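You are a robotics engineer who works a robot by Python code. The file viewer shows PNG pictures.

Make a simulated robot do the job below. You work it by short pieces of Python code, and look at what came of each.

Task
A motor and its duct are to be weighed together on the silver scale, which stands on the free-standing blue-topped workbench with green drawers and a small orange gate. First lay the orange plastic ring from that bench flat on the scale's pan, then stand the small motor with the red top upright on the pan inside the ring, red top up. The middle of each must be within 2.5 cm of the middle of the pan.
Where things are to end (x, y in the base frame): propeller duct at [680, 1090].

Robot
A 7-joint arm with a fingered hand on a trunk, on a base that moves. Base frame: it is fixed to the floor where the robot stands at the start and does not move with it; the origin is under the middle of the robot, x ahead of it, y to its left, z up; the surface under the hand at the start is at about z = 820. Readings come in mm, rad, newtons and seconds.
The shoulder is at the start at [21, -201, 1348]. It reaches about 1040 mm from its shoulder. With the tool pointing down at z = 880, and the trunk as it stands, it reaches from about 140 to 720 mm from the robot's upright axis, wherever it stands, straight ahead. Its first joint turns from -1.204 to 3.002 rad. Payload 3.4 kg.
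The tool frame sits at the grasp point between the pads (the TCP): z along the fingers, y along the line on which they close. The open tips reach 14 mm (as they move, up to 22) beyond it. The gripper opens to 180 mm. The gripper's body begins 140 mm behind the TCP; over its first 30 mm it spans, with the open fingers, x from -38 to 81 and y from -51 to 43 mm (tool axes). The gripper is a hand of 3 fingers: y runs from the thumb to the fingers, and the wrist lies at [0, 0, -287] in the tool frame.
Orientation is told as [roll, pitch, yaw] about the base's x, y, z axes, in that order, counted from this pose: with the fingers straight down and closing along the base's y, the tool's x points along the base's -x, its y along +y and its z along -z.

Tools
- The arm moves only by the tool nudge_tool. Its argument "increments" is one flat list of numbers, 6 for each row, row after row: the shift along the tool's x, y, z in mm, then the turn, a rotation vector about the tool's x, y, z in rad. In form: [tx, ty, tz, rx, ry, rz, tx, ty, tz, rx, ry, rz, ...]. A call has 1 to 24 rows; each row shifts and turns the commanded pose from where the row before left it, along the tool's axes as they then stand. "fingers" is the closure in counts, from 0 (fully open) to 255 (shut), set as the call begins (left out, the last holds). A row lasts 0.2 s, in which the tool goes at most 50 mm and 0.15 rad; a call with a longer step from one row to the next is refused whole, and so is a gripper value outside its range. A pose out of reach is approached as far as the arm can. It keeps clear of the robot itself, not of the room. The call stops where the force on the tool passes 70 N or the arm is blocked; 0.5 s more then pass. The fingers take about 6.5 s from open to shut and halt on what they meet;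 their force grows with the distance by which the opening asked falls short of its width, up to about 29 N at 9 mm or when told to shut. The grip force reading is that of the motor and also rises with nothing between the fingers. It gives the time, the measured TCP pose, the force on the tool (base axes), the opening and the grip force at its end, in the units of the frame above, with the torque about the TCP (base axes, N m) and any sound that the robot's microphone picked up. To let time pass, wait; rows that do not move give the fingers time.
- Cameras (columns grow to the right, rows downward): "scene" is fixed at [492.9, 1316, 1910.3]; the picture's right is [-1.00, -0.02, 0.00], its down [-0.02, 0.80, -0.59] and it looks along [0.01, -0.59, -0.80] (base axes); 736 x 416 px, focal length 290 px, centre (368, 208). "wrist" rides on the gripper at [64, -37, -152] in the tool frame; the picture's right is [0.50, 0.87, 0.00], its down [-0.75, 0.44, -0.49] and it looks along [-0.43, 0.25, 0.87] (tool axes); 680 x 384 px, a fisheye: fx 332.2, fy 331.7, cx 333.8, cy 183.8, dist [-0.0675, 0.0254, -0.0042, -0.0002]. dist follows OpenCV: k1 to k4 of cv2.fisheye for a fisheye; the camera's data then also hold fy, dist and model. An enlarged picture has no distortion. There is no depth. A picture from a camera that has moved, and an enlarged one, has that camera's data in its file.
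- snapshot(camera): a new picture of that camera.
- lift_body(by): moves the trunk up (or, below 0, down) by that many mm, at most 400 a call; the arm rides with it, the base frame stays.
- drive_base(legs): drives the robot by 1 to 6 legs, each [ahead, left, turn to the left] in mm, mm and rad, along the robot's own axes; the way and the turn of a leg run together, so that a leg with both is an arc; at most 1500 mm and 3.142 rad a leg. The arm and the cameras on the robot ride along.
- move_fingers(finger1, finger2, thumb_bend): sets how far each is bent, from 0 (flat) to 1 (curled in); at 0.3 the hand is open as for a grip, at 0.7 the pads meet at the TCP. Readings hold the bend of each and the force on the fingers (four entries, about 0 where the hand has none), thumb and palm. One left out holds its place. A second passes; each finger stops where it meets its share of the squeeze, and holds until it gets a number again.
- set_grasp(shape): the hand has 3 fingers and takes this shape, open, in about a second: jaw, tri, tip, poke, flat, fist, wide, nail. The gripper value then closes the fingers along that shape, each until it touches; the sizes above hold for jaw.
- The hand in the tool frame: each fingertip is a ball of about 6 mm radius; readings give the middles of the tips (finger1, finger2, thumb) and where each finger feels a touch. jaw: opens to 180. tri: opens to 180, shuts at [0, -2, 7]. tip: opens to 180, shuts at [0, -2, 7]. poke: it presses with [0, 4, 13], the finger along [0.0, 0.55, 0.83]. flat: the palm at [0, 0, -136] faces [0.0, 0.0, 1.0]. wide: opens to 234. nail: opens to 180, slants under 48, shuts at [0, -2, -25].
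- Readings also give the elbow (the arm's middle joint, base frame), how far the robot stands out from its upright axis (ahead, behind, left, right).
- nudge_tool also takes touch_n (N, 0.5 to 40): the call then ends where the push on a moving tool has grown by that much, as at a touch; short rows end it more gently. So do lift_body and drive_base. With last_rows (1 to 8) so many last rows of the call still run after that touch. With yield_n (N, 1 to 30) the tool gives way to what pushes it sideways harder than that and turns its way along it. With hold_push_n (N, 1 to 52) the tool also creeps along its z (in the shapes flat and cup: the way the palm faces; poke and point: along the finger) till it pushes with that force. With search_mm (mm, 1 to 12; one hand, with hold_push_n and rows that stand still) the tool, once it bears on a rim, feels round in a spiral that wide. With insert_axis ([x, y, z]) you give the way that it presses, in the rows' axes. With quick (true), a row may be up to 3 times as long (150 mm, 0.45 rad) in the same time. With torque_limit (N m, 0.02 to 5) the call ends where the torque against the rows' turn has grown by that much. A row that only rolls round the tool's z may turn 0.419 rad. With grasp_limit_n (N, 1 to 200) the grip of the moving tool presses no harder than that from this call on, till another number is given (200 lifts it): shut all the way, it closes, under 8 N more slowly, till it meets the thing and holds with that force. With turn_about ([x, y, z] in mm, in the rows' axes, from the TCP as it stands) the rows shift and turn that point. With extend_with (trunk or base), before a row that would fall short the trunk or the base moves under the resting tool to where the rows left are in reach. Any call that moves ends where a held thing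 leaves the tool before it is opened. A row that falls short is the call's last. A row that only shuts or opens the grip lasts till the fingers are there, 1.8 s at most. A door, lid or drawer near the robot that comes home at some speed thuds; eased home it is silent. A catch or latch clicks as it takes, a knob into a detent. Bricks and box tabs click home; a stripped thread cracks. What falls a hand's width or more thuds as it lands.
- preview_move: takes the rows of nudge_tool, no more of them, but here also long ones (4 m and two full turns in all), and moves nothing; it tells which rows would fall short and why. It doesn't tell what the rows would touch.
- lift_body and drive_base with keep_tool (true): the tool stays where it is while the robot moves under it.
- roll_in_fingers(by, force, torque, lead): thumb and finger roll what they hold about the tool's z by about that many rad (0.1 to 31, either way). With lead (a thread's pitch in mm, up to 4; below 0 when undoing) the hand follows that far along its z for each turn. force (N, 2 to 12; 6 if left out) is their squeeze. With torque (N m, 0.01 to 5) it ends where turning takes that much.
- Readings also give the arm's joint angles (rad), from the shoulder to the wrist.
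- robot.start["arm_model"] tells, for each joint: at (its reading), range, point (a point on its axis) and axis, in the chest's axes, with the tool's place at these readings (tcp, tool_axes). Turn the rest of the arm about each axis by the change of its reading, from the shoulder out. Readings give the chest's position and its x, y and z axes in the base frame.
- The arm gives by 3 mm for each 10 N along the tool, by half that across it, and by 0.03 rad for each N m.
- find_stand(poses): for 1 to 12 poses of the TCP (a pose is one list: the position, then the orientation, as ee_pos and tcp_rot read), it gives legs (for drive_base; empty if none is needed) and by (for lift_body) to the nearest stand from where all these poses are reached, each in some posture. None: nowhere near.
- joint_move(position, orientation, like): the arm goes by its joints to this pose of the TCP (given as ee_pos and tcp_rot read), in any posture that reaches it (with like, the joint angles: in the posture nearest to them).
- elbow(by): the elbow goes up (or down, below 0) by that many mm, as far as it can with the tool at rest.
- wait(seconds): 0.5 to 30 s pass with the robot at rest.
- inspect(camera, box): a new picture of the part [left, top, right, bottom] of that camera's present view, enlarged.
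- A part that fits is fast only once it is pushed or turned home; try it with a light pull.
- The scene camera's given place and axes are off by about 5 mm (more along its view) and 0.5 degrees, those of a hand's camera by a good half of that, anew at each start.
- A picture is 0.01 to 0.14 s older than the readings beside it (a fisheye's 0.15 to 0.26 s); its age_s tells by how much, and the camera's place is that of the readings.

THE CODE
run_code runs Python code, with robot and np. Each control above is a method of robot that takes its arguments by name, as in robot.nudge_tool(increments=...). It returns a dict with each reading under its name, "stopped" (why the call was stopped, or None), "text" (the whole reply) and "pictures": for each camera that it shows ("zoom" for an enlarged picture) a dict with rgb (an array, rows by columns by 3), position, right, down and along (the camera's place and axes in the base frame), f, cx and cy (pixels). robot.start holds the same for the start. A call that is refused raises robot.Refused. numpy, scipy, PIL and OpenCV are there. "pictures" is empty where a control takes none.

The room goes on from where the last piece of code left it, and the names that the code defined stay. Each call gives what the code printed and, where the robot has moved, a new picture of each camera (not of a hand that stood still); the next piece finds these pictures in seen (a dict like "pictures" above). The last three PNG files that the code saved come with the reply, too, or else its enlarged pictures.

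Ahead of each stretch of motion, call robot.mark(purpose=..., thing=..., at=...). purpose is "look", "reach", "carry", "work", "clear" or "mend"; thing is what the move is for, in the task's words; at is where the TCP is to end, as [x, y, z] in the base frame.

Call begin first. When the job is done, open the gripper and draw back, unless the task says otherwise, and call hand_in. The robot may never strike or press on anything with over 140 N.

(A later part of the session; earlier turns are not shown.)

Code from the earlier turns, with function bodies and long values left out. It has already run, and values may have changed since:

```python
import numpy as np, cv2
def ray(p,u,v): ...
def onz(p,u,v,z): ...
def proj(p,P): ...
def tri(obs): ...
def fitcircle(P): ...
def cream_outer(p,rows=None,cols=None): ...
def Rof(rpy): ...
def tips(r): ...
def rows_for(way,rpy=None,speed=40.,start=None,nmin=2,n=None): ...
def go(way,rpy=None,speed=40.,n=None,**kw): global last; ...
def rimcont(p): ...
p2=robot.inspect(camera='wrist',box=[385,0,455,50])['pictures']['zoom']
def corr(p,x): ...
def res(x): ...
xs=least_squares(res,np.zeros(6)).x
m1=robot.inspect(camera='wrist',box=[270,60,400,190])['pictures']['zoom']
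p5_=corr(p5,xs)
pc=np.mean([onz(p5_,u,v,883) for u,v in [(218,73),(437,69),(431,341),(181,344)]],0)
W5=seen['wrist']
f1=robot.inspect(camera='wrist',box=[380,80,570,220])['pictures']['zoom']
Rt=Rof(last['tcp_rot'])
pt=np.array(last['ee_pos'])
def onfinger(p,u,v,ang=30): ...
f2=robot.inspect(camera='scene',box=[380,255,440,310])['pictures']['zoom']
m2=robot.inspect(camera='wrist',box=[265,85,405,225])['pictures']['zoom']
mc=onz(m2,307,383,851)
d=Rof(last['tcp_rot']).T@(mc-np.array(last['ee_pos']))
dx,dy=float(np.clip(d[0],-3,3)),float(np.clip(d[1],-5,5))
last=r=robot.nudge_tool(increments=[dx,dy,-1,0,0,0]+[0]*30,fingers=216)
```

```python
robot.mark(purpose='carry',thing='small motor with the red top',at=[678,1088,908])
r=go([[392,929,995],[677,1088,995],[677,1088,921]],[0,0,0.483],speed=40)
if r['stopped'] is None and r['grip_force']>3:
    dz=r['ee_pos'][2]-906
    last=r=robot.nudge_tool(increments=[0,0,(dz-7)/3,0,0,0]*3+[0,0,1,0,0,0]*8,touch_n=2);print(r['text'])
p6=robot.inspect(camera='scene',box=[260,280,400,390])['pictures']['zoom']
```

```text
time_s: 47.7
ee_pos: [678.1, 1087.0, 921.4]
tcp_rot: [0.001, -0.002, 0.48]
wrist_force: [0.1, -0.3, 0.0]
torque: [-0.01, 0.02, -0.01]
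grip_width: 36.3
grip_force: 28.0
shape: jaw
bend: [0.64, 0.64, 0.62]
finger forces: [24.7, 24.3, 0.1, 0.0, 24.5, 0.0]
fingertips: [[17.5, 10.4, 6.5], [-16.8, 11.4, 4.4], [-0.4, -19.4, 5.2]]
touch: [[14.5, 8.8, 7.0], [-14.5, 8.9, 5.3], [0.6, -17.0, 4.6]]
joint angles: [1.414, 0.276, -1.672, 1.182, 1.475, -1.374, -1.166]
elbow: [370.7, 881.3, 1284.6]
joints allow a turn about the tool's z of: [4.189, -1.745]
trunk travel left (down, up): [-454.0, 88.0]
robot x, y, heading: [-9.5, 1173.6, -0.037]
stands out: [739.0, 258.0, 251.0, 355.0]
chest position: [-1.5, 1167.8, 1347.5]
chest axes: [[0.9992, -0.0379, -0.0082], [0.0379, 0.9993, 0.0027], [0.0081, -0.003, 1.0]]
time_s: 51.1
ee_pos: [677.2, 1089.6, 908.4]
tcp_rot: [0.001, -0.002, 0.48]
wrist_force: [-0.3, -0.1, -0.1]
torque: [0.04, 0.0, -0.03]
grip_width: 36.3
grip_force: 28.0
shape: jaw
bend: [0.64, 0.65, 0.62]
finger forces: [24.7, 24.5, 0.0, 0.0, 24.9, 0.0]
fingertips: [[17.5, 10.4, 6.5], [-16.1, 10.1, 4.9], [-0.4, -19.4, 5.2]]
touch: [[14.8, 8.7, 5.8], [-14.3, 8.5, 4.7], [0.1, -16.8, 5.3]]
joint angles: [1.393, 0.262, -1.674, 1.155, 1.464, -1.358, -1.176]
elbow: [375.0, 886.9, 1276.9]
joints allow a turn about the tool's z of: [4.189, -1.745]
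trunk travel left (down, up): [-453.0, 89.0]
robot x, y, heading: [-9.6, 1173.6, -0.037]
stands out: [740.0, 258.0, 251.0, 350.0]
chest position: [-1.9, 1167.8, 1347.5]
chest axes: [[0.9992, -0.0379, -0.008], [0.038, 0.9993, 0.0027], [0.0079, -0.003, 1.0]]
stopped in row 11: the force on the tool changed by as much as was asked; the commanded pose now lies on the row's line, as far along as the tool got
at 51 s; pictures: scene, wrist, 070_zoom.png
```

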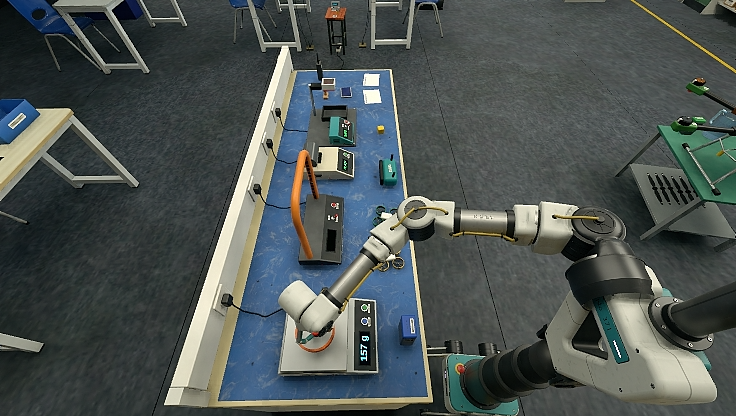

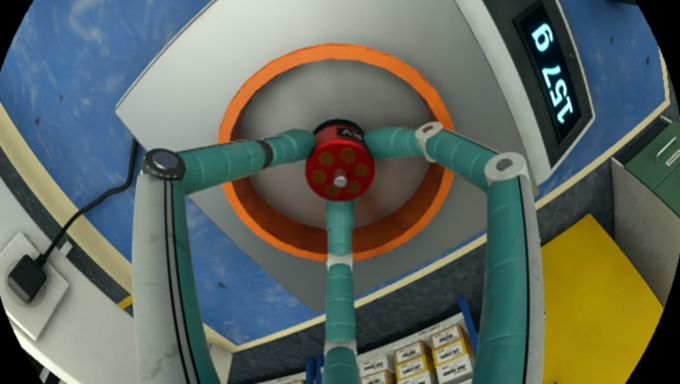

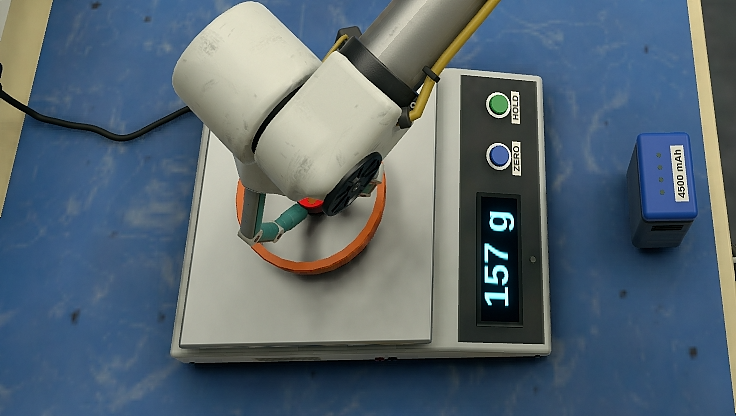

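```python
robot.mark(purpose='clear',thing='small motor with the red top',at=[520,990,1100])
last=r=robot.nudge_tool(increments=[0]*6,fingers=182);print(r['grip_width'],r['finger forces'])
if r['grip_width']>45:
    r=go([[677,1089,1040],[520,990,1100]],[0,0,0.48],speed=36,fingers=0)
p7=robot.inspect(camera='scene',box=[260,280,400,390])['pictures']['zoom']
p8=robot.inspect(camera='scene',box=[270,50,440,290])['pictures']['zoom']
```

```text
51.2 [0.0, 0.1, 0.0, 0.0, 0.0, 0.1]
time_s: 56.2
ee_pos: [521.5, 991.0, 1099.4]
tcp_rot: [0.001, -0.004, 0.48]
wrist_force: [0.4, -0.2, 0.1]
torque: [0.01, 0.03, -0.01]
grip_width: 179.8
grip_force: 0.1
shape: jaw
bend: [0.3, 0.3, 0.3]
finger forces: [0.0, 0.0, 0.1, 0.0, 0.1, 0.0]
fingertips: [[82.8, 48.5, 8.2], [-82.8, 48.3, 7.6], [-0.3, -96.8, 7.3]]
joint angles: [1.641, 0.794, -1.536, 2.002, 1.639, -1.623, -0.881]
elbow: [287.3, 708.1, 1368.3]
joints allow a turn about the tool's z of: [3.84, -2.094]
trunk travel left (down, up): [-453.0, 89.0]
robot x, y, heading: [-9.6, 1173.6, -0.037]
stands out: [593.0, 258.0, 251.0, 528.0]
chest position: [-2.8, 1166.5, 1347.0]
chest axes: [[0.9993, -0.0379, -0.0072], [0.038, 0.9993, 0.0042], [0.007, -0.0044, 1.0]]
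at 56 s; pictures: scene, wrist, 074_zoom.png, 075_zoom.png
```

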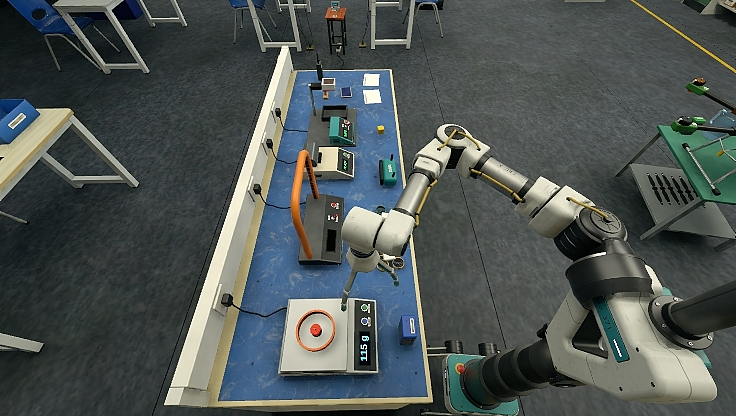

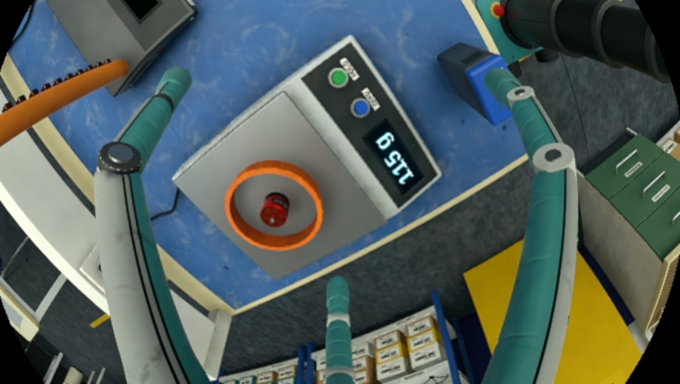

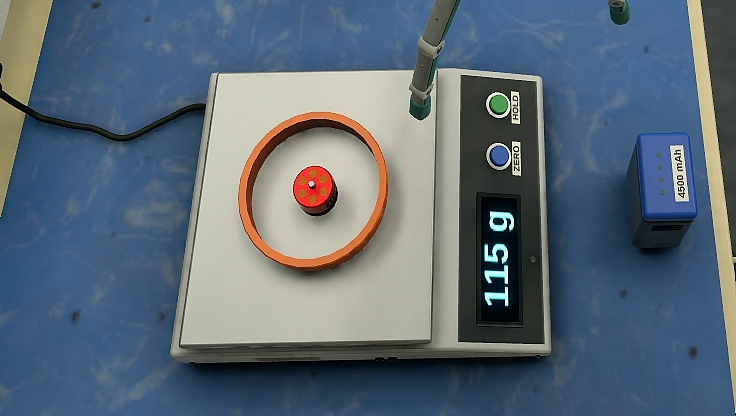

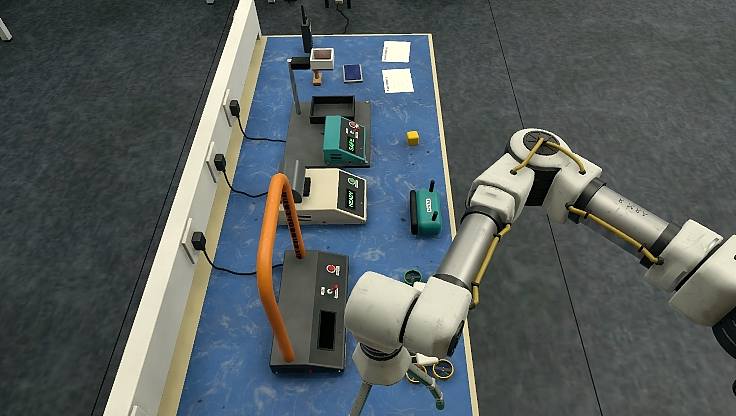

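```python
p7_=corr(p7,xs)
def ringfit(p):
    im=p['rgb'].astype(int)
    m=((im[...,0]>200)&(im[...,1]>95)&(im[...,0]-im[...,2]>90));m[:,400:]=0;m[160:222,285:345]=0
    v,u=np.where(m);return fitcircle(np.array([onz(p,a,b,909) for a,b in zip(u,v)]))
rc=ringfit(p7_);print('ring',rc,np.linalg.norm(rc[0]-pc[:2]),'before',ringfit(p5_))
mm=onz(p7_,313,186,914);print('motor',mm,np.linalg.norm(mm[:2]-pc[:2]))
fin=robot.inspect(camera='wrist',box=[165,80,400,290])
```

```text
ring (array([ 678.186, 1084.691]), np.float64(60.6419185456189), np.float64(1.5406554612498977)) 3.2352133725386456 before (array([ 679.676, 1087.302]), np.float64(60.62419628561741), np.float64(1.5588662443231454))
motor [ 676.963 1085.711  914.   ] 2.1039687832012195
at 56 s; pictures: 077_zoom.png
```

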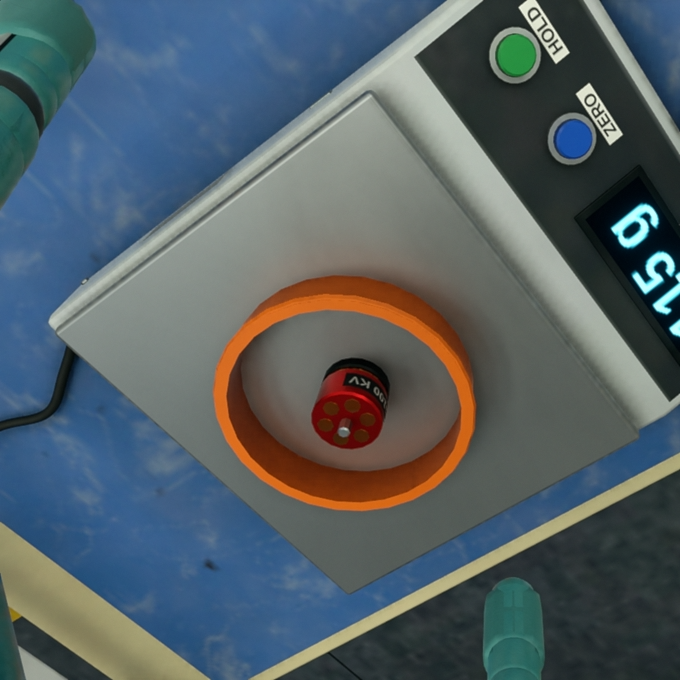

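Request:
hand_in()

```text
Handed in.
```

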